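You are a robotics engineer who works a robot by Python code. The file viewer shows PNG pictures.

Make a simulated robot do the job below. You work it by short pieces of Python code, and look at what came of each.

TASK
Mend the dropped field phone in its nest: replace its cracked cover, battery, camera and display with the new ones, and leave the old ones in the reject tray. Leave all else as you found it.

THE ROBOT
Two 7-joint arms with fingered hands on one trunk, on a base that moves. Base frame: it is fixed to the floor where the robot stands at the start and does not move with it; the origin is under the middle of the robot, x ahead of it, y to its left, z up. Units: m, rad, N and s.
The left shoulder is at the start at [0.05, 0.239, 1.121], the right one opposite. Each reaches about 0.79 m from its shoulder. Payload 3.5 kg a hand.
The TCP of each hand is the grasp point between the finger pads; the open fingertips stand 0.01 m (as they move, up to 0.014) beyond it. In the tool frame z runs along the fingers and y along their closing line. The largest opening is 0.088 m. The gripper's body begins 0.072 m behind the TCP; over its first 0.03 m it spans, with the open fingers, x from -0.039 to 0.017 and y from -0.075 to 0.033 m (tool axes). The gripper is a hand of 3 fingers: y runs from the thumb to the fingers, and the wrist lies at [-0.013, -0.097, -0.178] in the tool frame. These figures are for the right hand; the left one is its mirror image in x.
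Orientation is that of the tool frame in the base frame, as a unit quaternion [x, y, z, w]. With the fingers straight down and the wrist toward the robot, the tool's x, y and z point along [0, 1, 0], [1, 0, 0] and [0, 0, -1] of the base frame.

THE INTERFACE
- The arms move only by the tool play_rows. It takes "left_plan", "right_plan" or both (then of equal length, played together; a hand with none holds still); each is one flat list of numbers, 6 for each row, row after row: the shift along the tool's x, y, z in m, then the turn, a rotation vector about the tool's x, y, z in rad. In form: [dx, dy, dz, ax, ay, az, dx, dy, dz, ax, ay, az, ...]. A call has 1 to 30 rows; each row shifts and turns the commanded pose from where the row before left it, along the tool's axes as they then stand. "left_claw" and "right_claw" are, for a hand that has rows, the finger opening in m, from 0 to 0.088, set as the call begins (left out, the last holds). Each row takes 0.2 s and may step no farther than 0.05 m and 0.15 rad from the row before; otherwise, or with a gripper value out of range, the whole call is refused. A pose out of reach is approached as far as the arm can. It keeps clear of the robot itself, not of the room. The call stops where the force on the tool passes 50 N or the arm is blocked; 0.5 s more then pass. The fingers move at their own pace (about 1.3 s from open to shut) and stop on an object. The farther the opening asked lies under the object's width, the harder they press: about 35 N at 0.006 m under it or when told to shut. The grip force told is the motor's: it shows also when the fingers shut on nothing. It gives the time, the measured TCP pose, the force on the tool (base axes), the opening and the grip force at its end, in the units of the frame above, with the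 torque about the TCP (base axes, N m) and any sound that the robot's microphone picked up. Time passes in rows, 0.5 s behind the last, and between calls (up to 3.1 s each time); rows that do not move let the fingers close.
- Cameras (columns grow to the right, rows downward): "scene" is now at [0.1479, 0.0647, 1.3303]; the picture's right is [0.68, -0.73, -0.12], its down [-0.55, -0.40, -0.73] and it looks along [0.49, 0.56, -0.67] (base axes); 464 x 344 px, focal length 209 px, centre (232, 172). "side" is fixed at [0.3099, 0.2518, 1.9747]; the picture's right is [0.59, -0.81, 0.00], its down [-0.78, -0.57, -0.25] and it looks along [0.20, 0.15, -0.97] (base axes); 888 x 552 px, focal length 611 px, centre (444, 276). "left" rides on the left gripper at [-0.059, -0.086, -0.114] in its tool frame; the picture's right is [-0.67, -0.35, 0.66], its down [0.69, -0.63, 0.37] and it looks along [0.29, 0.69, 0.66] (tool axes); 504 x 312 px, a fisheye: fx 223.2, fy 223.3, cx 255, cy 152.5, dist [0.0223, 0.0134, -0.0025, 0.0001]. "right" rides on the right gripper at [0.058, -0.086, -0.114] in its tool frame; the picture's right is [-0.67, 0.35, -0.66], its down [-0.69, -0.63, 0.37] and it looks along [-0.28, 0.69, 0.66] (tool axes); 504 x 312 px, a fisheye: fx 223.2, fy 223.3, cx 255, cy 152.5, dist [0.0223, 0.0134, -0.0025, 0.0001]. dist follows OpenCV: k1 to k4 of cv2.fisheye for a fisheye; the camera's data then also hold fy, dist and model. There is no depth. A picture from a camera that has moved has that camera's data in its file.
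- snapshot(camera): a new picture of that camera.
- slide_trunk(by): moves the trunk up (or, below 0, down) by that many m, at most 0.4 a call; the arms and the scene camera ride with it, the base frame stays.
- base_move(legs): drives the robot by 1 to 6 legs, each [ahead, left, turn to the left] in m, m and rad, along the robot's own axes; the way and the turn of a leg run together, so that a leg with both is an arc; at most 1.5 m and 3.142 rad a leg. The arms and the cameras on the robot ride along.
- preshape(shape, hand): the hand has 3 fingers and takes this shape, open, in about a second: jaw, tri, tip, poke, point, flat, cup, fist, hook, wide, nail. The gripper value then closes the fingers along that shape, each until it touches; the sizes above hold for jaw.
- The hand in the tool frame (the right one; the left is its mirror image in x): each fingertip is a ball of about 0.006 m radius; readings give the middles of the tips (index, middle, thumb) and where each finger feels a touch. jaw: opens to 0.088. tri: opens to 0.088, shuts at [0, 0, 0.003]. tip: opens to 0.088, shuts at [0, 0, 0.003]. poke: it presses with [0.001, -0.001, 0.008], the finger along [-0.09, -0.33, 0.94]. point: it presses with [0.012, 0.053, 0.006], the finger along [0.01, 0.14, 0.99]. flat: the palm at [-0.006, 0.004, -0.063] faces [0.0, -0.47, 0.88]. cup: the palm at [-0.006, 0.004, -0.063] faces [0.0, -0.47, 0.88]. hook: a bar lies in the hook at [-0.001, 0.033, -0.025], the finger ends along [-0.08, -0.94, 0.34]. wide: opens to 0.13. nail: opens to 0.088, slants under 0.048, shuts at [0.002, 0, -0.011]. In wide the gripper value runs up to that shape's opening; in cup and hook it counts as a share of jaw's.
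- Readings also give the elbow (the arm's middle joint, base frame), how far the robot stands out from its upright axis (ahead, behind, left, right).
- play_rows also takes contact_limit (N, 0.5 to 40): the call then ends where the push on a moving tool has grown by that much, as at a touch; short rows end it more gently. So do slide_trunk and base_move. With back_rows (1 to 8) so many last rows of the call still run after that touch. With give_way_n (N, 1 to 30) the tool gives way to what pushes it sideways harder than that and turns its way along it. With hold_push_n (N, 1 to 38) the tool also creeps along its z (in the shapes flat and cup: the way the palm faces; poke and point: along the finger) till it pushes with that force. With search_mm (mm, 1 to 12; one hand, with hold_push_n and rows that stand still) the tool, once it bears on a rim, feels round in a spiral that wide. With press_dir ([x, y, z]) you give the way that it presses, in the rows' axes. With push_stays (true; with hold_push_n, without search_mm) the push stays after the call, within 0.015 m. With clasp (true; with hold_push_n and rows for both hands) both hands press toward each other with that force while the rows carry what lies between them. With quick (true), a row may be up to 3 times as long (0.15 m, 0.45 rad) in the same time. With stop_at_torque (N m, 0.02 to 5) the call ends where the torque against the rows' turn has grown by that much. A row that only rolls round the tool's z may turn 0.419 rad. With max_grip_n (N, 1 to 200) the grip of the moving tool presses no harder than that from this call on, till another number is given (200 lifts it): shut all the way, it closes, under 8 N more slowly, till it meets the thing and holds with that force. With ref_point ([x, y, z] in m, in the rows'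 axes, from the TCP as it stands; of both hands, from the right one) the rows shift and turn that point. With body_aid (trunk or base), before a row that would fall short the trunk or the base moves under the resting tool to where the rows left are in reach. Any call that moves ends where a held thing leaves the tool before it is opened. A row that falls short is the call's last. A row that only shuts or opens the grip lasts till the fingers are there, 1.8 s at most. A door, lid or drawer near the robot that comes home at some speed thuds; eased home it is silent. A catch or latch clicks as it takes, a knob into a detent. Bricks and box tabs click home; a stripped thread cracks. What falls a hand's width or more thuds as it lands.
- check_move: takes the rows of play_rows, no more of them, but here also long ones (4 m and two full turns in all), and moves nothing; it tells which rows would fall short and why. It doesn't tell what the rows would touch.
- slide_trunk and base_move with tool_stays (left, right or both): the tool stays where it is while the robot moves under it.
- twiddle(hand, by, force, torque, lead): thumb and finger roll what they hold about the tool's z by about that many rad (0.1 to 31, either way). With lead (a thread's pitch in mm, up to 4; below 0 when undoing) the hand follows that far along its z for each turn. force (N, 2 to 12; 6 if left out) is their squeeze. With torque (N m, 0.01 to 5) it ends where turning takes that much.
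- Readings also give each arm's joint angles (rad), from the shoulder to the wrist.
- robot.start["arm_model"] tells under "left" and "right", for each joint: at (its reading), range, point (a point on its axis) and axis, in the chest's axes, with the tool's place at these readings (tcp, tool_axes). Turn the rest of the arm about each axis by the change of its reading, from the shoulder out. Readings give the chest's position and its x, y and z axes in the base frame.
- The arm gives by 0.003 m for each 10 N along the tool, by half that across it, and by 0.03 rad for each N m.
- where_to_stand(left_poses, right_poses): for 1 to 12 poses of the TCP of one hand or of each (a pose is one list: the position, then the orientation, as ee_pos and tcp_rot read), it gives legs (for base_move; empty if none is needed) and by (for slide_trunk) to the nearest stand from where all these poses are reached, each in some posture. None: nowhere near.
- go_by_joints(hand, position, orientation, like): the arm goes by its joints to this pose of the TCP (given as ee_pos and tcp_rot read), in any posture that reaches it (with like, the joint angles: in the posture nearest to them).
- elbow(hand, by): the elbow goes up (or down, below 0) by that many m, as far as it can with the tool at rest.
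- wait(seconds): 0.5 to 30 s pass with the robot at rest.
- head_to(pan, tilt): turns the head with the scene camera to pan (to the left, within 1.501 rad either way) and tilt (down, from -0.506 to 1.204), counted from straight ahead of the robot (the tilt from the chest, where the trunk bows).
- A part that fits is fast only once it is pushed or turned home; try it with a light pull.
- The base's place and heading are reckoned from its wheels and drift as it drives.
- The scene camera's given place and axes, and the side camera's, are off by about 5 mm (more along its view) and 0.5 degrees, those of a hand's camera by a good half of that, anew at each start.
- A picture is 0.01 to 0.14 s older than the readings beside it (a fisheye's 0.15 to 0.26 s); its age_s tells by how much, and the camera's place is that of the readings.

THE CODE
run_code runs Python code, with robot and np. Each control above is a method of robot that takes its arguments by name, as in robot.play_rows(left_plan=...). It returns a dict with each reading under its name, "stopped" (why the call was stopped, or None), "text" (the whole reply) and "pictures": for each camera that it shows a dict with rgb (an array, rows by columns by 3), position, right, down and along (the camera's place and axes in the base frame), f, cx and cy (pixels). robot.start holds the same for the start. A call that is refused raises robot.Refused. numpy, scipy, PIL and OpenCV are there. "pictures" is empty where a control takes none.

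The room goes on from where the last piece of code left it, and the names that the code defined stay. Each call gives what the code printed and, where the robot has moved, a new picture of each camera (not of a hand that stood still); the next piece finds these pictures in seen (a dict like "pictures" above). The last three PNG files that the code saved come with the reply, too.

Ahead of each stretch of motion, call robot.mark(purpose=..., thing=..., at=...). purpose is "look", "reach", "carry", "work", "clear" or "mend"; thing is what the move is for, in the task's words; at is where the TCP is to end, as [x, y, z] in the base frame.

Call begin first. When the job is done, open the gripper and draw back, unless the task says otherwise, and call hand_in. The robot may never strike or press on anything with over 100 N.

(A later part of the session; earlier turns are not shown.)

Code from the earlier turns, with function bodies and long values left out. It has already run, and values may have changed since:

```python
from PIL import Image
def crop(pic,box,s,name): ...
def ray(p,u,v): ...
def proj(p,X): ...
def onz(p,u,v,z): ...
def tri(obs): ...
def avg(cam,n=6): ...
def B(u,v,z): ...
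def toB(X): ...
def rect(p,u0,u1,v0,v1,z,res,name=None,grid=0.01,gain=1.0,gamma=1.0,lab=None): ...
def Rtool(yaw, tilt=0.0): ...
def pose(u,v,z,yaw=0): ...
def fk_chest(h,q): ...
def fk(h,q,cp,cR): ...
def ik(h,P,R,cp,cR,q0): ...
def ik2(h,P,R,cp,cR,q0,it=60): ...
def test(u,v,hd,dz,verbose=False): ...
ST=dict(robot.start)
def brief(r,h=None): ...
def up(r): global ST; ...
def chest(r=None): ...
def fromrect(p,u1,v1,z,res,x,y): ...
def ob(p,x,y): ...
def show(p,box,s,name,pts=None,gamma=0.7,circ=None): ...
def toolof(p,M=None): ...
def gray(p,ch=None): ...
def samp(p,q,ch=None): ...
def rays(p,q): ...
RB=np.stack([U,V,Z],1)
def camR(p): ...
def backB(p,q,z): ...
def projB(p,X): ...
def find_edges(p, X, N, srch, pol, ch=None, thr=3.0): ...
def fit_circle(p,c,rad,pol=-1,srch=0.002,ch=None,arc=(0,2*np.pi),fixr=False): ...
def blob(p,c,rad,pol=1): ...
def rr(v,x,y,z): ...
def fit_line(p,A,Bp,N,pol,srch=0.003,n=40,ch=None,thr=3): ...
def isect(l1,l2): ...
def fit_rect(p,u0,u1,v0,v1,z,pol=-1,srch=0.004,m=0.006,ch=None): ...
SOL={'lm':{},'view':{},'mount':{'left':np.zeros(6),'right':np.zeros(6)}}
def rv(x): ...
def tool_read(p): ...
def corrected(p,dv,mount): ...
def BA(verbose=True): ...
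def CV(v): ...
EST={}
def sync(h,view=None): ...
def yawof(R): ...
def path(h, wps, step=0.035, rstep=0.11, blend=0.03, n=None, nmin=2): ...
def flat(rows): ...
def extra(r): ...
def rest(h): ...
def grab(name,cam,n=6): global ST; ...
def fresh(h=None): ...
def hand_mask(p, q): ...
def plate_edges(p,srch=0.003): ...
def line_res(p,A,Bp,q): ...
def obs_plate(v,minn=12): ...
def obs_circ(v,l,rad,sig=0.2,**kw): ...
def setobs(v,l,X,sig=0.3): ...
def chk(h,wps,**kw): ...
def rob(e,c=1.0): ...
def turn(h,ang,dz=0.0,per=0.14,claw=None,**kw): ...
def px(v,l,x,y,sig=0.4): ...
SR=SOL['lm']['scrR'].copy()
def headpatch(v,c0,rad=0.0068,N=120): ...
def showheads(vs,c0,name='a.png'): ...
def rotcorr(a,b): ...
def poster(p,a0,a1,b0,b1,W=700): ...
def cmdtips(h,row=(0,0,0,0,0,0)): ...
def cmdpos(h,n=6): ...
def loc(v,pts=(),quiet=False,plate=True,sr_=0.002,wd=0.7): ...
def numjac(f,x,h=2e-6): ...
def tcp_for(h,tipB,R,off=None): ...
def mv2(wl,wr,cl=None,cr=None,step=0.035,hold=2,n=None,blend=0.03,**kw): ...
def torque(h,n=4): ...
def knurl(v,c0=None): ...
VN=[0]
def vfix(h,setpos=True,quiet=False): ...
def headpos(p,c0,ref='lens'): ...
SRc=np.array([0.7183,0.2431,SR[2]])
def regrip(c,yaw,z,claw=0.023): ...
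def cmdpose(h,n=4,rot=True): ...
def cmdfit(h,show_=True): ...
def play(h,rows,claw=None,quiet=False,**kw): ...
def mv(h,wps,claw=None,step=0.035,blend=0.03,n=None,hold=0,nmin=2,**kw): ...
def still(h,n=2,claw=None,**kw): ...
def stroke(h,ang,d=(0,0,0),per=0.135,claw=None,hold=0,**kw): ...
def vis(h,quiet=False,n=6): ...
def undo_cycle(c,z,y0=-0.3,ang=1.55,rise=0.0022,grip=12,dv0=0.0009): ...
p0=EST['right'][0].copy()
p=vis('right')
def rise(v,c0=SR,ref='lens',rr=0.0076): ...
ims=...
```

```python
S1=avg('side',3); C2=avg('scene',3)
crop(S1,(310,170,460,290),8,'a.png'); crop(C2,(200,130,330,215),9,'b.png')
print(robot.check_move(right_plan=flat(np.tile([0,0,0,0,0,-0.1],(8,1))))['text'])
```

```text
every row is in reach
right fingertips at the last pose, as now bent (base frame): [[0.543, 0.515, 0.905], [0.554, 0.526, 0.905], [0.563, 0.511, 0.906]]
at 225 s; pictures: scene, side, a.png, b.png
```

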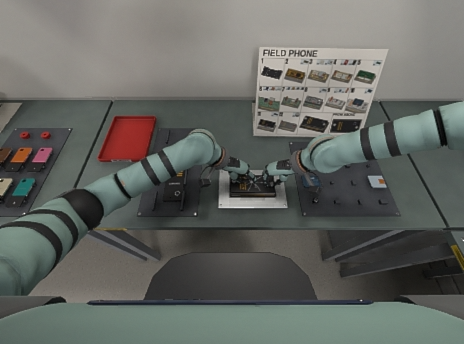

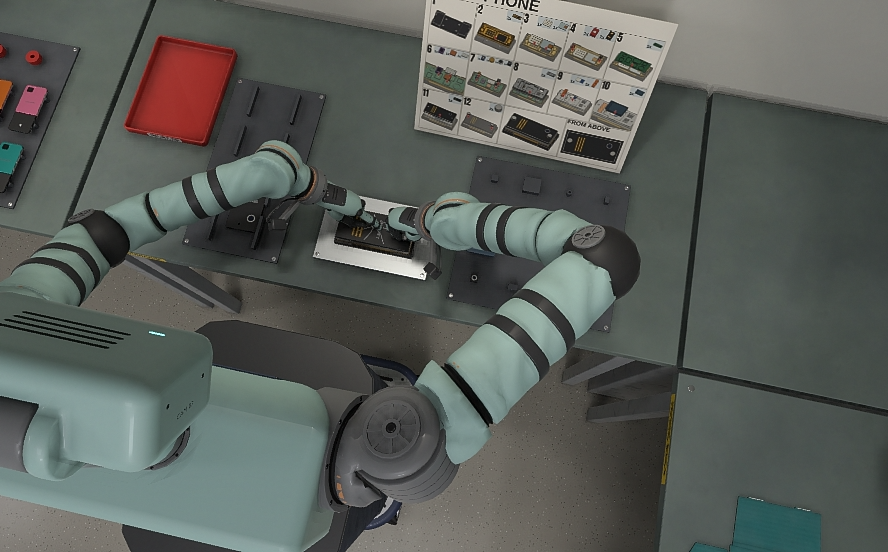

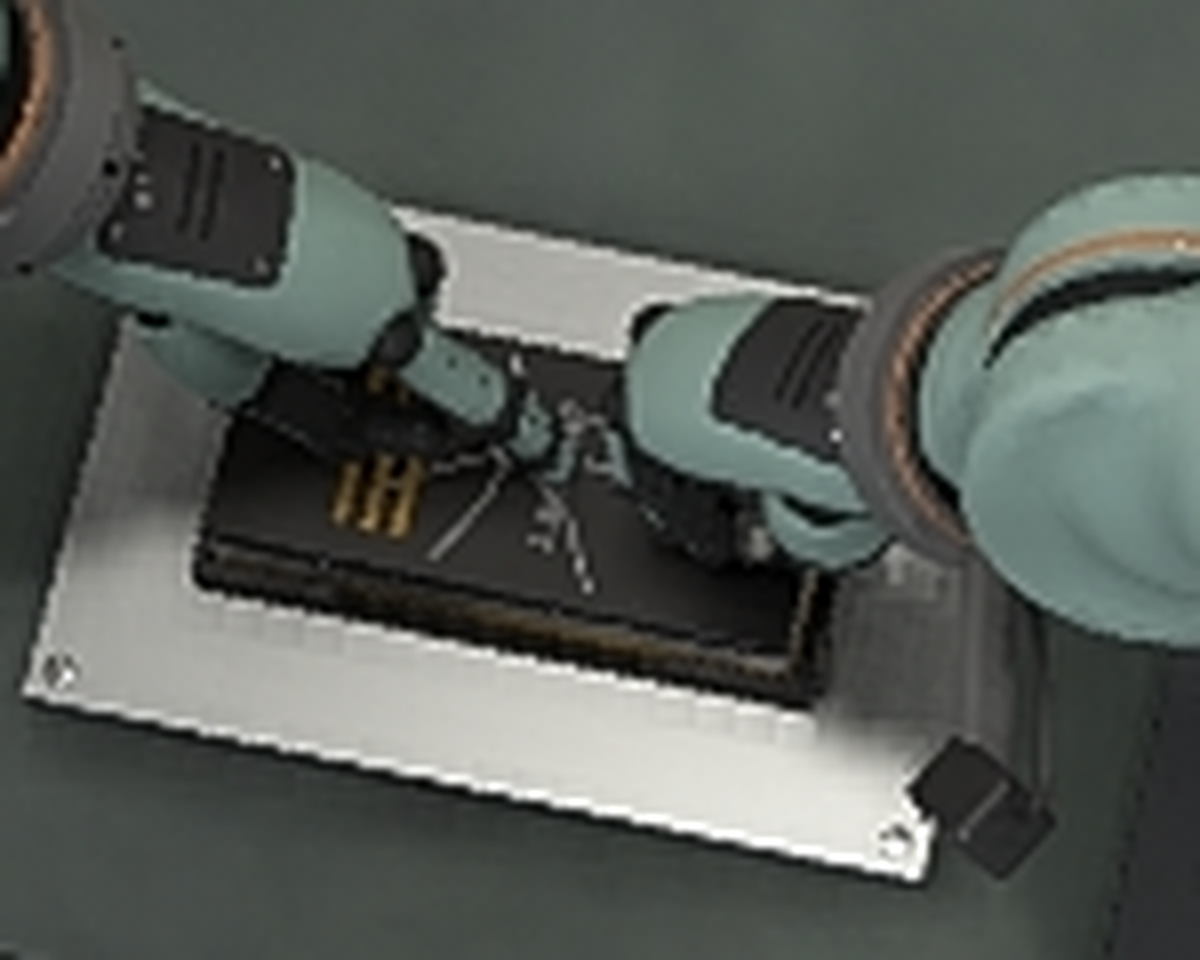

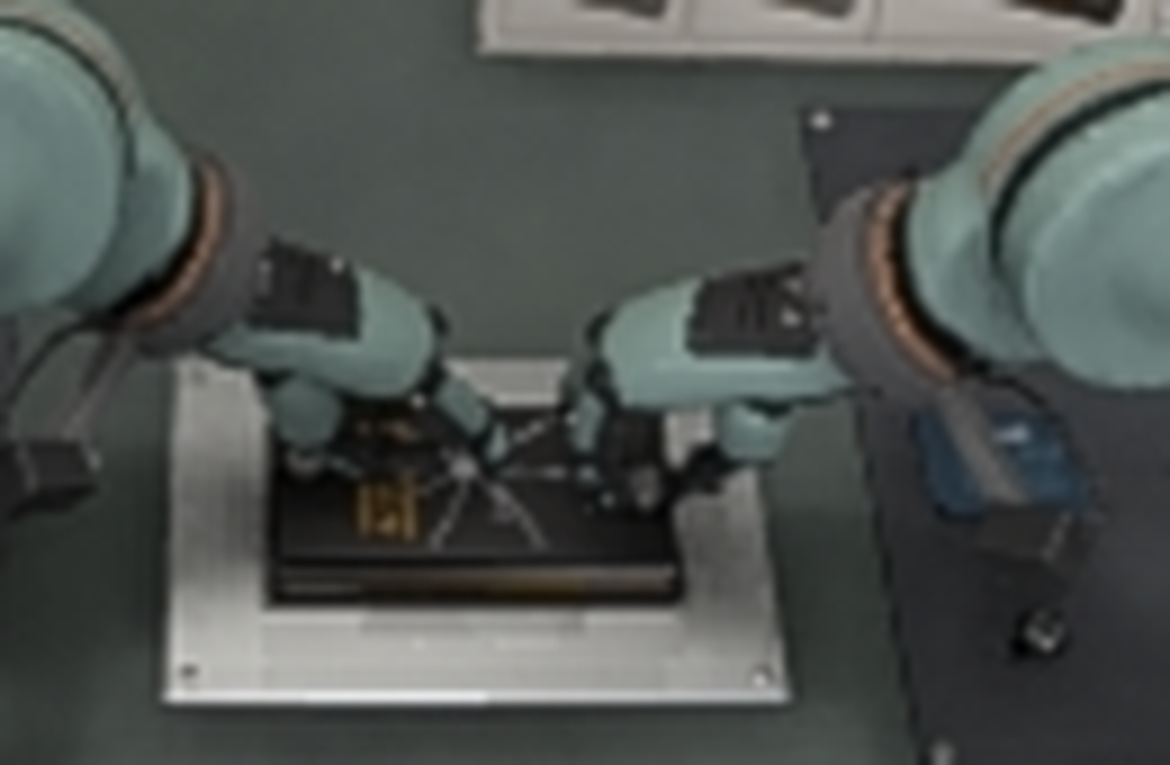

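```python
r=stroke('right',0.55,d=(0,0,0.002),per=0.09,hold=2)
for k in range(2):
    if toB(r['right_mean force'])[2]>-0.6 or r['stopped']: break
    r,hp=undo_cycle(SRc,0.9059+0.0002*k,dv0=0.0003,rise=0.0035,ang=2.1)
    rise('Rv%d'%VN[0])
p=vis('right')
show(p,(200,145,290,245),10,'b.png',pts=[RB@(SR+[0,0,k*0.002]) for k in range(4)],gamma=0.45)
```

```text
t=227.0 r B=[0.7186 0.2439 0.9079] w=0.0049 gf=12.1 F=[ 5.5 -2.7 -4.2] T=[-0.04 -0.06  0.02] meanF=[ 5.2 -1.1 -5.4]
    right_touch: [[0.0054, 0.0059, 0.0039], [-0.0047, 0.005, 0.0064], [-0.0006, -0.0054, 0.0043]] tips [[0.0079, 0.0085, 0.0032], [-0.0066, 0.0065, 0.0028], [0.0004, -0.0094, 0.0018]]
t=229.8 r B=[0.7192 0.2445 0.9072] w=0.0197 gf=0.0 F=[-0.6  0.1  0.9] T=[ 0.02  0.01 -0.02] meanF=[ 0.9 -0.  -0.2]
t=235.0 r B=[0.7184 0.2432 0.9056] w=0.0197 gf=0.1 F=[-0.8 -0.4  0.6] T=[ 0.03 -0.   -0.01] meanF=[-0.  -0.1  0.4]
Rv12 n [40, 22, 5, 23] res [0.01, -0.05, 0.1, -0.01] dv [ 0.4   0.08 -0.08] [-0.  -0.6  2. ] TCP [0.7189 0.2433 0.9061] yaw -0.3006 z [-0.0012 -0.003  -1.    ]
   err vs cmd [ 0.6 -0.1 -0.6]
  head [0.719  0.2426 0.9038] e 0.19 apparent rise 0.94 mm, side 0.27
t=236.3 r B=[0.7179 0.2431 0.9056] w=0.0040 gf=7.5 F=[-1.6  1.5  0.5] T=[0.01 0.01 0.  ] meanF=[-0.3  0.4  0.2]
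    right_touch: [[0.006, 0.0051, 0.0043], [-0.0041, 0.0062, 0.0033], [-0.0003, -0.0074, 0.0036]] tips [[0.0078, 0.0079, 0.0033], [-0.0065, 0.0092, 0.0027], [0.0006, -0.0114, 0.0028]]
t=241.3 r B=[0.7186 0.2412 0.9079] w=0.0040 gf=12.1 F=[-1.8 -2.  -5.7] T=[-0.03 -0.01  0.  ] meanF=[-1.2 -1.5 -5.9]
    right_touch: [[0.0051, 0.0049, 0.0043], [-0.0061, 0.0062, 0.0051], [-0.0003, -0.0059, 0.0028]] tips [[0.0082, 0.007, 0.0042], [-0.0081, 0.0082, 0.0034], [0.0013, -0.0099, 0.0038]]
Rv12 rise 1.42 side -0.01 ref shift [-0.48  0.44] e 0.11 0.12
t=243.4 r B=[0.7178 0.2429 0.9099] w=0.0219 gf=0.0 F=[ 0.6 -0.3 -0.4] T=[ 0.02 -0.03  0.01] meanF=[ 0.1 -0.7 -0.7]
t=248.3 r B=[0.7171 0.242  0.9057] w=0.0219 gf=0.1 F=[ 0.1  0.4 -0.1] T=[-0.02 -0.01 -0.03] meanF=[0.1 0.4 0.2]
Rv13 n [40, 24, 4, 25] res [-0.04, -0.02, 0.06, -0.0] dv [ 0.1   0.05 -0.01] [ 0.7 -0.2 -0.3] TCP [0.7179 0.2428 0.9056] yaw -0.2986 z [ 0.0006  0.     -1.    ]
   err vs cmd [-0.4 -0.6 -1.3]
  head [0.7199 0.2422 0.9038] e 0.28 apparent rise 1.86 mm, side 0.70
t=249.9 r B=[0.717  0.242  0.9057] w=0.0047 gf=7.1 F=[-0.  -0.1 -0.3] T=[-0.01  0.03  0.04] meanF=[-0.1 -0.1  0.1]
    right_touch: [[0.0048, 0.0066, 0.0043], [-0.0051, 0.0061, 0.003], [0.0002, -0.0062, 0.0024]] tips [[0.0078, 0.01, 0.0039], [-0.0068, 0.01, 0.0027], [0.0, -0.0097, 0.0027]]
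t=255.0 r B=[0.7181 0.2423 0.907 ] w=0.0032 gf=11.9 F=[-1.4 -1.4 -5.4] T=[0.   0.01 0.  ] meanF=[ 0.  -1.7 -5.8]
    right_touch: [[0.0052, 0.0064, 0.0046], [-0.0053, 0.0046, 0.0047], [0.0002, -0.0057, 0.0035]] tips [[0.0085, 0.0091, 0.004], [-0.008, 0.008, 0.0034], [0.0, -0.0097, 0.0027]]
Rv13 rise 1.99 side 0.00 ref shift [-0.07  0.4 ] e 0.19 0.14
Rv14 n [50, 9, 43, 15] res [-0.02, -0.06, 0.18, -0.03] dv [-0.15  1.25  0.35] [-2.2 -1.7 -0.3] TCP [0.7185 0.2432 0.9079] yaw 1.7976 z [ 0.0042  0.0021 -1.    ]
   err vs cmd [ 0.5  0.4 -2.5]
at 255 s; pictures: scene, right, left, side, b.png
```

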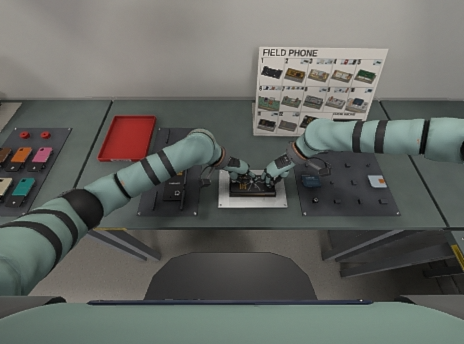

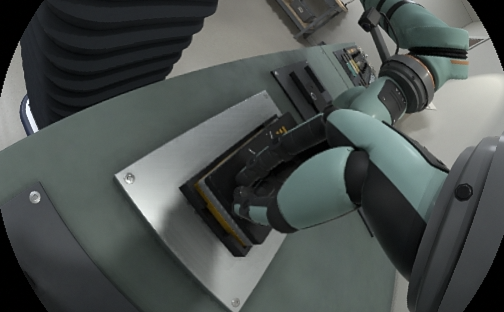

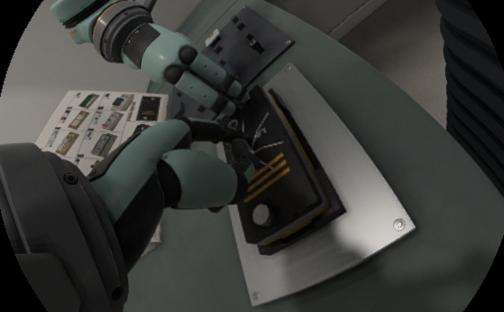

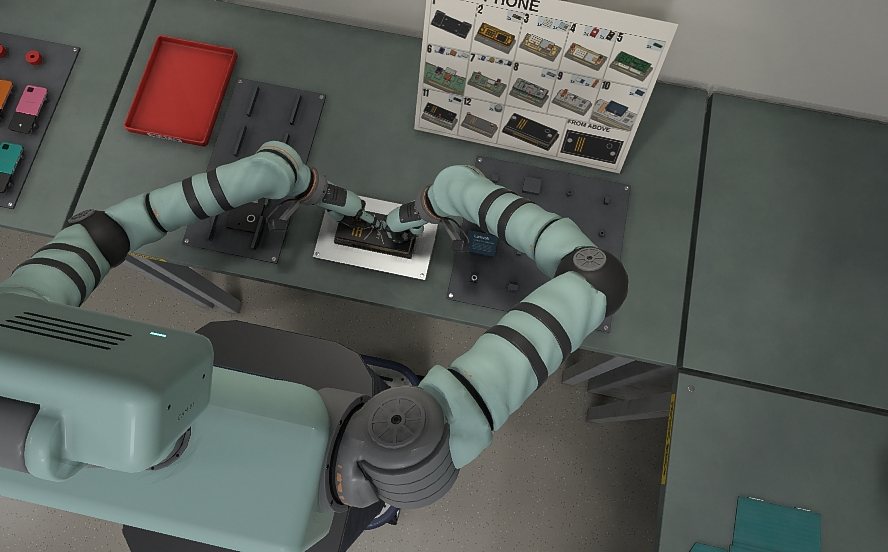

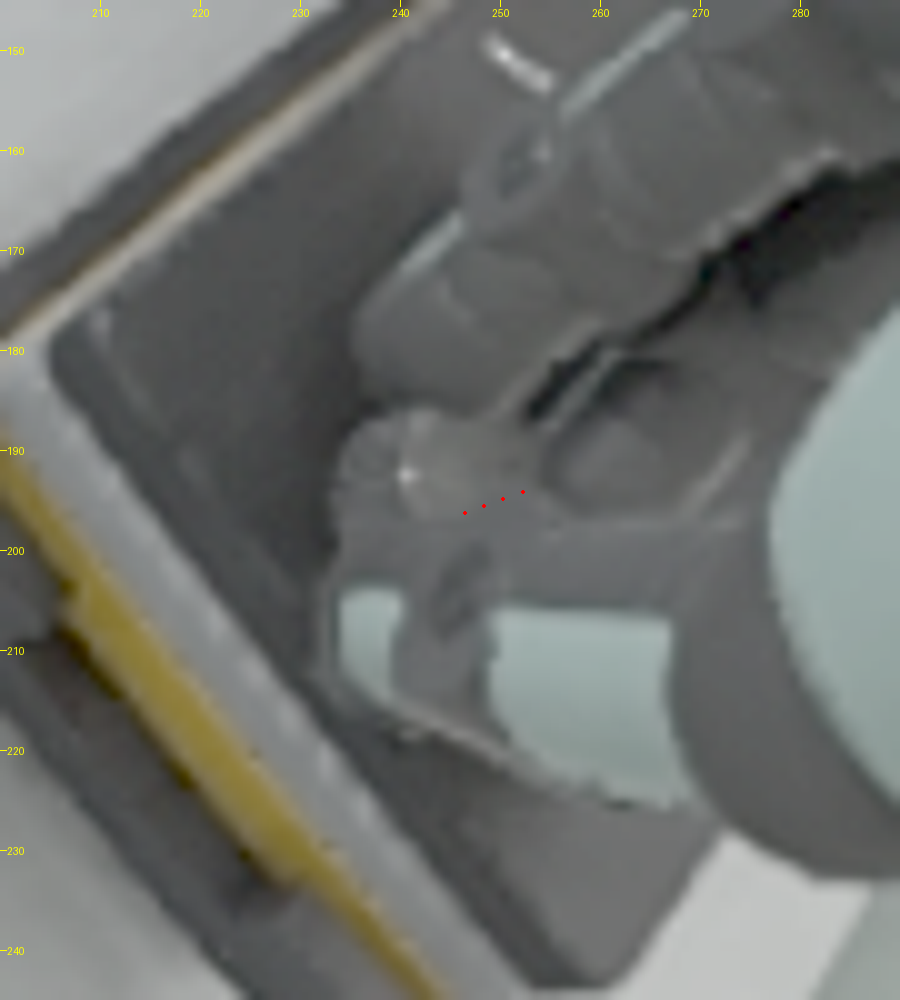

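```python
for k in range(4):
    r,hp=undo_cycle(SRc,0.9063+0.00025*k,dv0=0.0003,rise=0.003,ang=2.1)
    rise('Rv%d'%VN[0])
    if toB(r['right_mean force'])[2]>-1.0 or r['stopped']: break
p=vis('right')
show(p,(200,145,290,245),10,'b.png',pts=[RB@(SR+[0,0,k*0.002]) for k in range(4)],gamma=0.45)
```

```text
t=257.3 r B=[0.7191 0.2449 0.9079] w=0.0206 gf=0.1 F=[ 0.8 -0.2 -0.3] T=[-0.01  0.03  0.01] meanF=[ 0.5 -0.5 -0.3]
t=262.2 r B=[0.7183 0.242  0.9066] w=0.0206 gf=0.1 F=[ 0.9  0.  -0.5] T=[-0.01 -0.03  0.02] meanF=[ 0.1  0.1 -0.2]
Rv15 n [41, 22, 5, 23] res [-0.07, -0.03, 0.12, -0.02] dv [ 1.41 -0.36 -0.27] [-0.3 -0.9  5.5] TCP [0.7191 0.2423 0.9061] yaw -0.2966 z [-0.0036 -0.0017 -1.    ]
   err vs cmd [ 0.8 -1.1 -1. ]
  head [0.7193 0.2424 0.9038] e 0.24 apparent rise 1.32 mm, side 0.35
t=264.0 r B=[0.7184 0.2422 0.9065] w=0.0094 gf=7.3 F=[-0.5  0.4 -1. ] T=[ 0.01 -0.    0.02] meanF=[0.2 0.1 0. ]
    right_touch: [[0.0059, 0.0054, 0.0036], [-0.0043, 0.0047, 0.0025], [-0.0004, -0.0066, 0.0017]] tips [[0.007, 0.0078, 0.0032], [-0.0081, 0.0082, 0.0032], [0.0, -0.0111, 0.0019]]
t=268.7 r B=[0.7183 0.2428 0.9092] w=0.0072 gf=12.4 F=[ 1.6 -0.5 -1.8] T=[-0.01 -0.05  0.  ] meanF=[ 1.3  1.1 -2.6]
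    right_touch: [[0.005, 0.0049, 0.004], [-0.0043, 0.006, 0.006], [-0.001, -0.0061, 0.0044]] tips [[0.007, 0.0078, 0.0032], [-0.0074, 0.0098, 0.0023], [-0.0007, -0.0105, 0.0019]]
Rv15 rise 1.75 side 0.14 ref shift [-0.37  0.25] e 0.09 0.12
t=270.0 r B=[0.718  0.2416 0.9086] w=0.0222 gf=0.1 F=[0.1 0.9 0.7] T=[-0.01  0.   -0.01] meanF=[ 0.6  0.2 -0.9]
t=274.9 r B=[0.7177 0.2421 0.9085] w=0.0225 gf=0.1 F=[-0.  -0.8 -0.6] T=[ 0.02 -0.01  0.  ] meanF=[-0.1  0.  -0.2]
Rv16 n [41, 22, 4, 24] res [-0.01, -0.03, 0.18, -0.01] dv [-0.24 -0.28 -0.7 ] [-0.1 -0.9  2.6] TCP [0.7187 0.2422 0.9076] yaw -0.2935 z [-0.0012  0.0003 -0.9999]
   err vs cmd [ 0.4 -1.2  0.3]
  head [0.7194 0.2417 0.9038] e 0.19 apparent rise 1.98 mm, side 0.01
t=276.8 r B=[0.718  0.2419 0.9087] w=0.0072 gf=5.0 F=[ 0.7 -0.6  1.2] T=[-0.05  0.01 -0.02] meanF=[ 0.4 -0.3  0.1]
    right_touch: [[0.0053, 0.0051, 0.0037], [-0.0049, 0.0049, 0.0027], [0.0011, -0.0072, 0.0014]] tips [[0.0073, 0.0081, 0.0046], [-0.0074, 0.0086, 0.0029], [-0.0001, -0.0128, 0.0014]]
t=281.7 r B=[0.7175 0.244  0.9131] w=0.0048 gf=11.3 F=[ 1.4  1.4 -2.3] T=[ 0.01  0.01 -0.01] meanF=[ 2.4  1.4 -2.2]
    right_touch: [[0.0039, 0.0036, 0.0084], [-0.0044, 0.0037, 0.0089], [-0.001, -0.0065, 0.008]] tips [[0.0068, 0.0041, 0.0015], [-0.0068, 0.0059, 0.0036], [-0.0004, -0.0058, 0.0017]]
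Rv16 rise 2.08 side -0.19 ref shift [-0.26  0.22] e 0.11 0.12
t=282.8 r B=[0.7161 0.2438 0.9139] w=0.0214 gf=0.0 F=[-0.2  1.1  0.2] T=[0.03 0.02 0.  ] meanF=[ 1.   0.7 -0.9]
t=288.1 r B=[0.7171 0.2444 0.9101] w=0.0215 gf=0.1 F=[ 0.1 -0.   0.7] T=[ 0.   -0.02 -0.01] meanF=[ 0.2 -0.   0. ]
Rv17 n [41, 20, 4, 26] res [-0.01, 0.02, -0.14, -0.0] dv [ 0.77 -1.3   0.4 ] [-0.4  0.2  1.4] TCP [0.7177 0.2427 0.9106] yaw -0.2918 z [ 0.0005 -0.0007 -0.9999]
   err vs cmd [-0.6 -0.7  3. ]
  head [0.7195 0.2417 0.9038] e 0.20 apparent rise 2.04 mm, side 0.04
t=289.6 r B=[0.7169 0.2423 0.9108] w=0.0040 gf=5.4 F=[0.2 0.2 3.1] T=[-0.   -0.01  0.03] meanF=[ 0.1 -0.1  1.2]
    right_touch: [[0.0049, 0.005, 0.0061], [-0.0044, 0.006, 0.0071], [0.0004, -0.0058, 0.0054]] tips [[0.0074, 0.0094, 0.0033], [-0.008, 0.0079, 0.0036], [-0.0003, -0.0086, 0.0026]]
t=294.3 r B=[0.7185 0.2431 0.9136] w=0.0030 gf=12.1 F=[ 4.1 -1.9 -1.4] T=[-0.05  0.02 -0.03] meanF=[ 4.  -1.3 -1.7]
    right_touch: [[0.0041, 0.0063, 0.0082], [-0.0051, 0.0038, 0.0089], [0.0006, -0.0058, 0.0078]] tips [[0.0064, 0.0067, 0.002], [-0.0083, 0.0053, 0.0031], [0.0012, -0.0056, 0.0013]]
Rv17 rise 2.29 side -0.12 ref shift [-0.42  0.05] e 0.16 0.12
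t=296.2 r B=[0.7182 0.243  0.9134] w=0.0231 gf=0.0 F=[-0.8  0.7 -0.6] T=[-0.02  0.04  0.  ] meanF=[ 0.9 -0.2  0.1]
t=301.1 r B=[0.7188 0.2429 0.9125] w=0.0236 gf=0.0 F=[0.7 0.5 0. ] T=[-0.01  0.01 -0.02] meanF=[ 0.6  0.3 -0.6]
Rv18 n [41, 22, 4, 25] res [0.01, -0.03, 0.02, 0.0] dv [-0.15  0.14 -0.34] [0.5 0.  1.9] TCP [0.719  0.2429 0.9123] yaw -0.2901 z [-0.0057  0.0006 -1.    ]
   err vs cmd [ 0.7 -0.5  4.5]
  head [0.7196 0.2415 0.9038] e 0.30 apparent rise 2.40 mm, side 0.09
t=303.2 r B=[0.7196 0.2422 0.9125] w=0.0017 gf=7.2 F=[ 1.2 -1.3  3.4] T=[-0.02  0.01 -0.02] meanF=[ 0.7 -0.6  1.4]
    right_touch: [[0.0055, 0.002, 0.0083], [-0.0047, 0.0057, 0.0087], [0.0002, -0.0071, 0.0076]] tips [[0.0066, 0.0031, 0.0027], [-0.0071, 0.008, 0.0045], [0.0003, -0.0066, 0.0023]]
t=307.8 r B=[0.7168 0.243  0.9165] w=0.0014 gf=12.1 F=[-0.9 -0.1  0.2] T=[-0.02 -0.01  0.  ]
  > stopped in row 21 (right hand): the held thing left the tool; the commanded pose is now the measured one
 cmd right [0.7179 0.2438 0.9166] yaw 1.6305 z [-0.0002  0.0002 -1.    ] rms 0.23
Rv18 rise 2.44 side 0.04 ref shift [-0.34 -0.22] e 0.14 0.14
Traceback (most recent call last):
  File "code68", line 5, in <module>
    if toB(r['right_mean force'])[2]>-1.0 or r['stopped']: break
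           ~^^^^^^^^^^^^^^^^^^^^
KeyError: 'right_mean force'
at 308 s; pictures: scene, right, side
```

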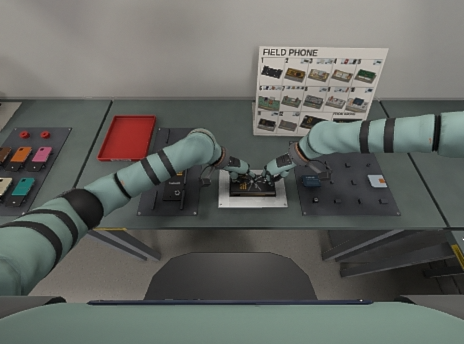

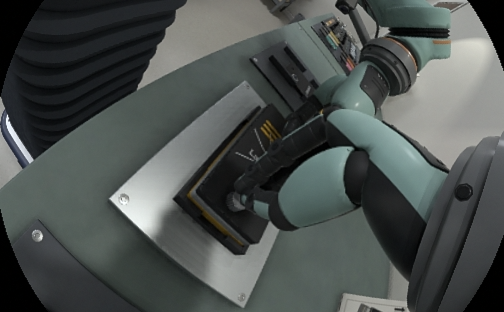

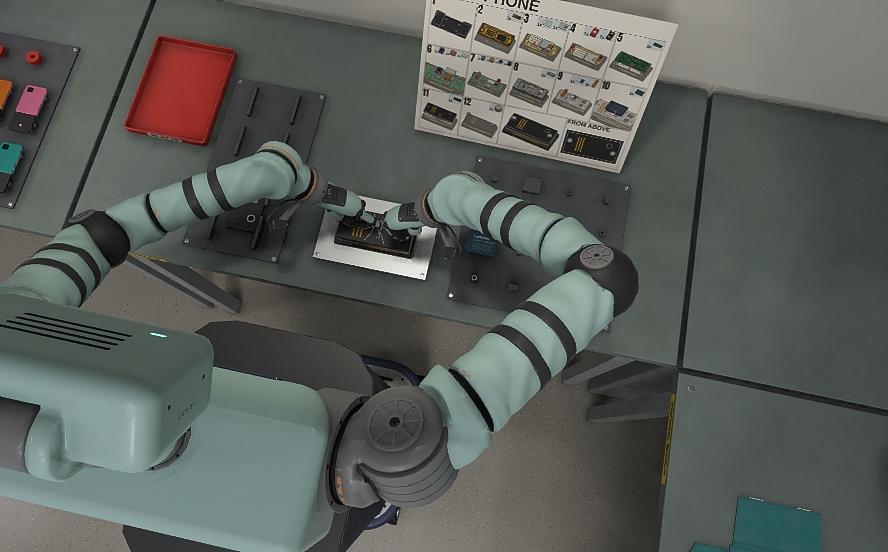

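```python
def fz(r,h='right'): return toB(r.get(h+'_mean force',r[h+'_wrist_force']))[2]
def undo_cycle(c,z,y0=-0.3,ang=2.1,up_=0.003,grip=12,rf=None):
    still('right',1,claw=0.022,quiet=True); cmdfit('right',False)
    mv('right',((c[0],c[1]+0.0004,z+0.0005),Rtool(y0)),step=0.045,hold=2,quiet=True)
    p=vis('right'); (rf or rise)(p['name']); cmdfit('right',False)
    e=np.array([c[0],c[1],z])-toB(p['tp'])
    mv('right',(EST['right'][0]+e*(np.abs(e)>0.0006)*0.8,None),n=1,hold=2,claw=0.0,max_grip_n=7)
    cmdfit('right',False); d=np.array([c[0],c[1]-0.0002,z+up_])-EST['right'][0]
    r=stroke('right',ang,d=d,per=0.11,max_grip_n=grip,hold=2)
    return r
for k in range(2):
    r=undo_cycle(SRc,0.9062+0.0002*k)
    if fz(r)>-1.0 or r['stopped']: break
p=vis('right')
show(p,(200,145,290,245),10,'b.png',pts=[RB@(SR+[0,0,k*0.002]) for k in range(4)],gamma=0.45)
```

```text
t=309.2 r B=[0.7169 0.2431 0.9164] w=0.0199 gf=0.0 F=[-0.1 -0.2  0.4] T=[-0.01  0.    0.  ] meanF=[-0.1  0.   0.1]
t=313.6 r B=[0.7173 0.2442 0.9075] w=0.0199 gf=0.0 F=[ 0.6 -0.3  0. ] T=[0.01 0.02 0.05] meanF=[-0.3 -0.3 -0.3]
Rv19 n [40, 20, 4, 26] res [-0.1, 0.1, -0.48, 0.02] dv [ 0.15 -0.76 -0.36] [-0.4  1.4  6.2] TCP [0.7181 0.2442 0.9064] yaw -0.2954 z [ 0.002  0.004 -1.   ]
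   err vs cmd [-0.2  0.7 -0.3]
Rv19 rise 2.28 side -0.27 ref shift [-0.83 -0.21] e 0.16 0.10
t=315.4 r B=[0.7171 0.2426 0.9075] w=0.0055 gf=7.1 F=[-1.   0.9  0.5] T=[-0.01  0.01  0.03] meanF=[-0.3  0.6 -0.2]
    right_touch: [[0.0055, 0.0052, 0.0047], [-0.0044, 0.0053, 0.0036], [0.0, -0.0059, 0.0031]] tips [[0.0078, 0.0085, 0.0035], [-0.007, 0.0088, 0.0036], [0.0006, -0.0103, 0.0031]]
t=320.1 r B=[0.719  0.2408 0.9091] w=0.0051 gf=11.8 F=[ 0.2 -1.6  0.4] T=[-0.01 -0.01 -0.01] meanF=[ 0.3 -1.4 -0.4]
    right_touch: [[0.0056, 0.0053, 0.0029], [-0.0043, 0.0048, 0.0045], [-0.0002, -0.006, 0.0015]] tips [[0.0085, 0.0068, 0.0025], [-0.0086, 0.0082, 0.0026], [-0.0001, -0.0105, 0.0028]]
Rv20 n [50, 9, 44, 14] res [-0.03, 0.01, 0.02, -0.03] dv [-0.08  1.92 -0.39] [-1.1 -0.7 -2.6] TCP [0.7186 0.2438 0.9096] yaw 1.7981 z [-0.0012 -0.0025 -1.    ]
   err vs cmd [0.3 0.9 0.4]
at 320 s; pictures: scene, right, side, b.png
```

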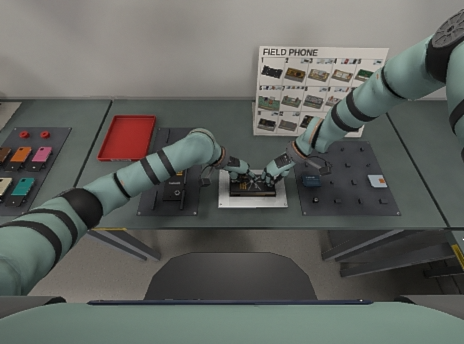

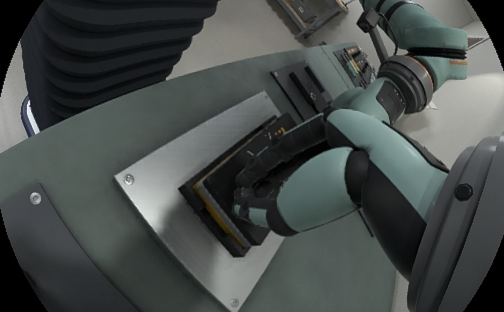

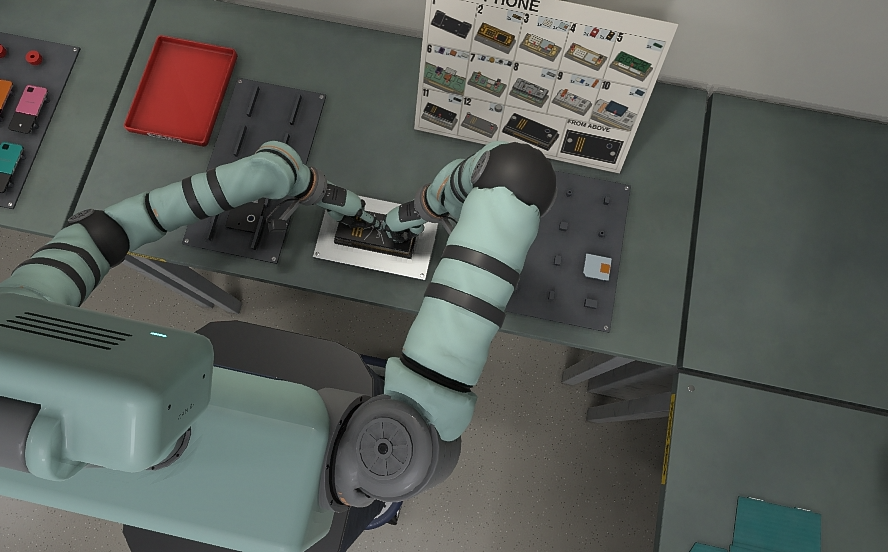

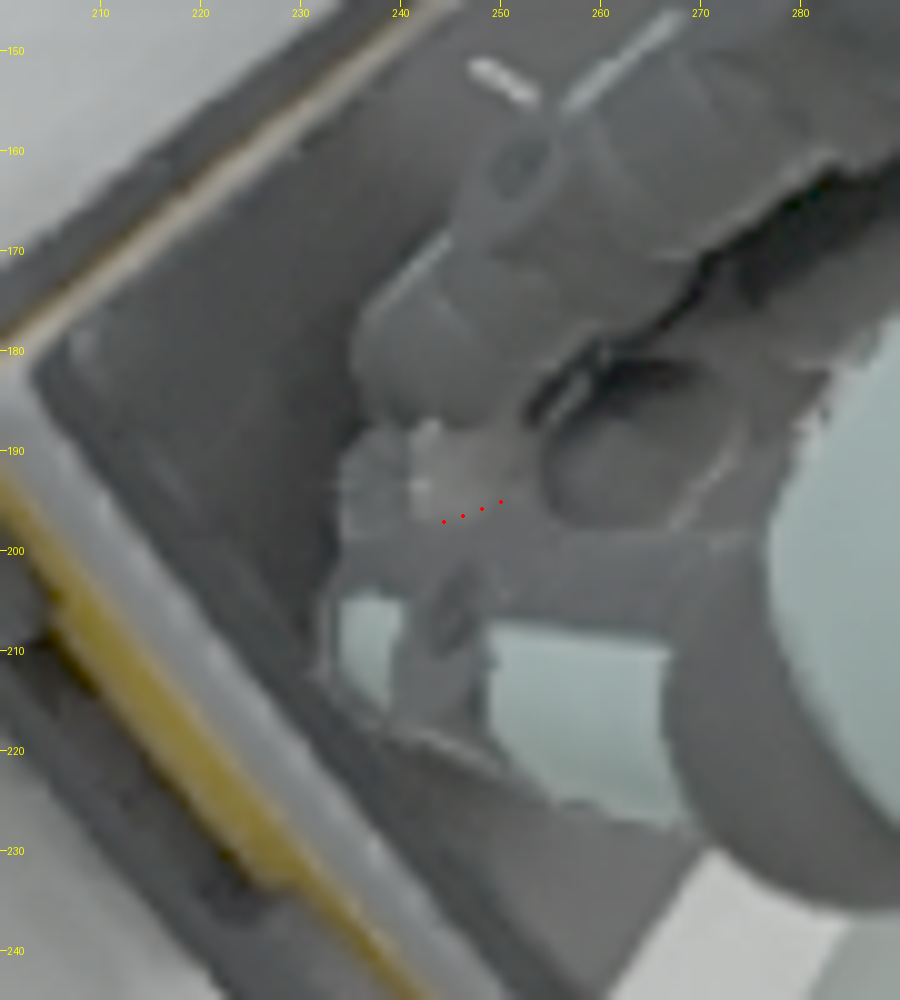

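```python
print(ST['right_joint angles'])
robot.mark(purpose='carry',thing='right thumb screw of the cover',at=list(B(0.816,-0.119,0.885)))
p0=EST['right'][0].copy()
r=mv('right',(p0+[-0.0003,0.0004,0.014],None),n=5,hold=2,contact_limit=4)
p=vis('right'); Le=grab('Le','left'); q=loc('Le')
show(p,(190,140,290,250),10,'a.png',pts=[RB@(SR+[0,0,k*0.005-0.0078]) for k in range(7)],gamma=0.45)
show(q,(190,50,290,140),10,'b.png',pts=[RB@(SR+[0,0,k*0.005-0.0078]) for k in range(7)],gamma=0.45)
```

```text
[1.728, 0.583, -2.56, 1.607, 0.454, 0.586, 0.489]
t=321.7 r B=[0.7175 0.2435 0.9247] w=0.0053 gf=12.6 F=[ 0.6  0.5 -0.2] T=[ 0.01 -0.01 -0.01] meanF=[0.1 0.2 0.2]
    right_touch: [[0.0054, 0.0049, 0.0035], [-0.0051, 0.0054, 0.0045], [0.0007, -0.0063, 0.002]] tips [[0.0085, 0.0068, 0.0025], [-0.0086, 0.0082, 0.0026], [-0.0001, -0.0105, 0.0028]]
Rv21 n [50, 8, 47, 14] res [0.02, -0.04, 0.09, -0.09] dv [-0.5   0.92 -1.04] [-2.8 -1.3 -0.2] TCP [0.7173 0.2443 0.923 ] yaw 1.7984 z [-0.0006 -0.0036 -1.0001]
   err vs cmd [-0.7  1.  -0.2]
Le n [50, 5, 18, 47] res [0.01, -0.78, 0.02, 0.07] dv [-0.4  -1.45  0.81] [ 0.8 -0.7 -2.3] TCP [0.7306 0.3467 0.8983] yaw -1.4469 z [-0.0013 -0.026  -0.9997]
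at 322 s; pictures: scene, right, side, a.png, b.png
```

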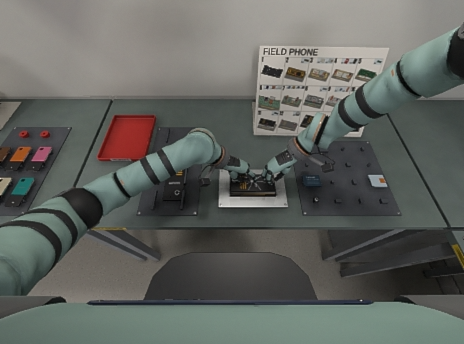

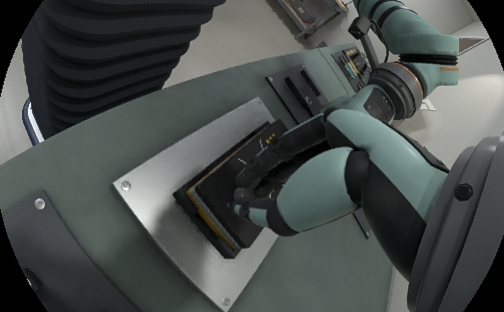

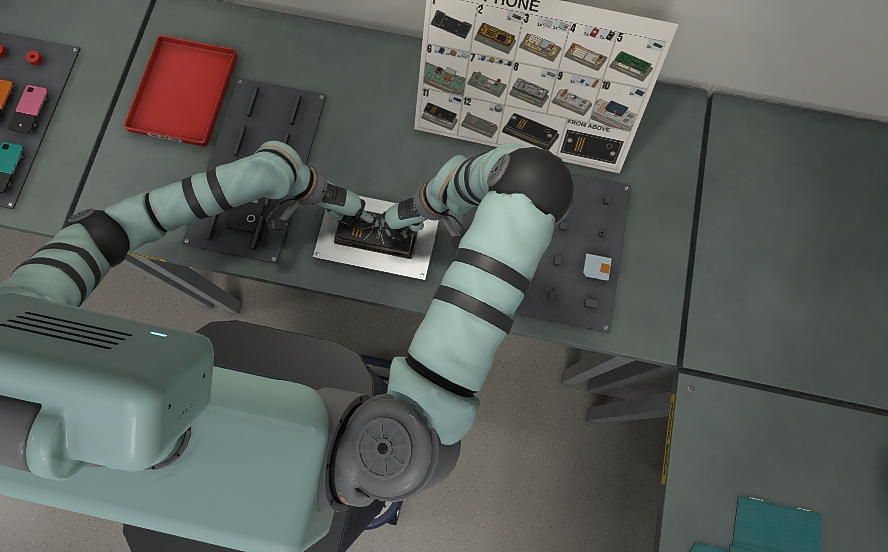

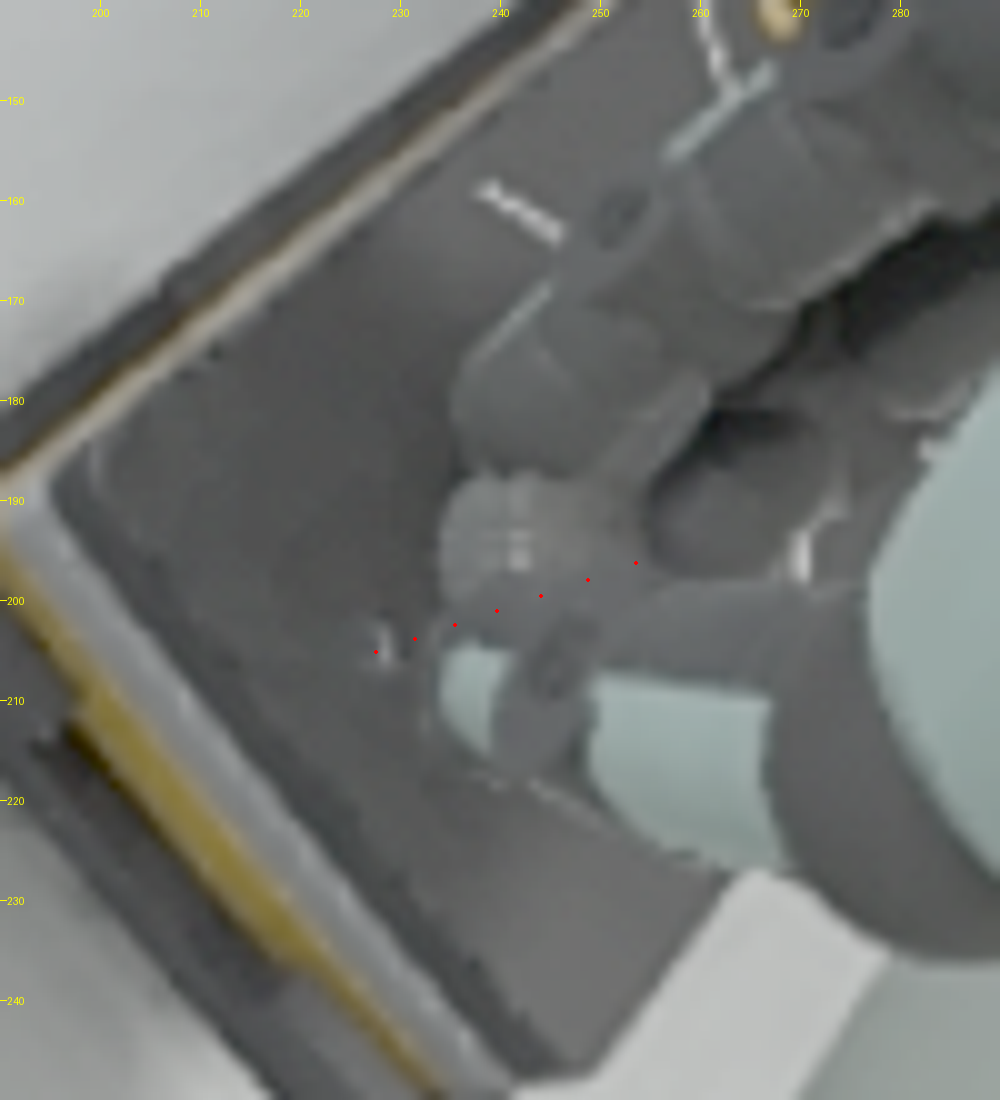

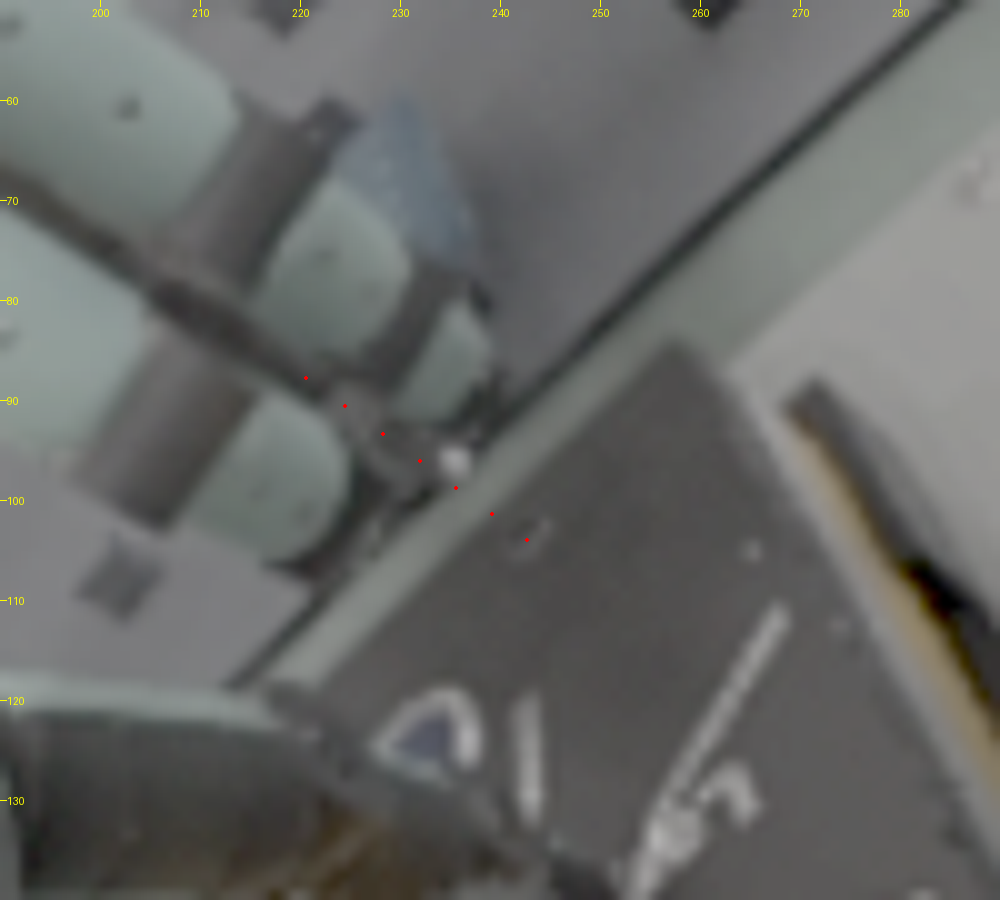

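```python
def tr(obs):
    X,res=tri([(CV(v),x,y) for v,x,y in obs]); return toB(X),np.round(res,1).tolist()
def s0(x,y): return ('S0',300+x/4,140+y/4)
print(tr([s0(1206,371),('R0',982/5,158/5),('L0',90+968/5,38/5)]))
show(CV('S0'),(545,175,625,285),10,'a.png',gamma=0.6)
rect(CV('Re'),0.63,0.93,-0.17,0.16,0.866,0.0003,'b.png',grid=0.02,gamma=0.6)
rect(CV('S0'),0.63,0.93,-0.17,0.16,0.866,0.0003,'c.png',grid=0.02,gamma=0.6)
for yw in (0.0,0.5,1.0):
    wp=[((0.73,0.19,0.945),Rtool(1.5)),((0.816,-0.119,0.915),Rtool(yw))]
    chk('right',wp,step=0.04)
```

```text
(array([ 0.8158, -0.1188,  0.8616]), [[-0.9, -0.5], [0.3, 0.2], [0.3, -0.2]])
every row is in reach
right fingertips at the last pose, as now bent (base frame): [[0.796, 0.236, 0.912], [0.803, 0.222, 0.912], [0.784, 0.222, 0.913]]
every row is in reach
right fingertips at the last pose, as now bent (base frame): [[0.791, 0.236, 0.912], [0.804, 0.227, 0.912], [0.787, 0.218, 0.913]]
every row is in reach
right fingertips at the last pose, as now bent (base frame): [[0.786, 0.234, 0.912], [0.802, 0.233, 0.912], [0.792, 0.216, 0.913]]
at 322 s; pictures: scene, side, a.png, b.png, c.png
```

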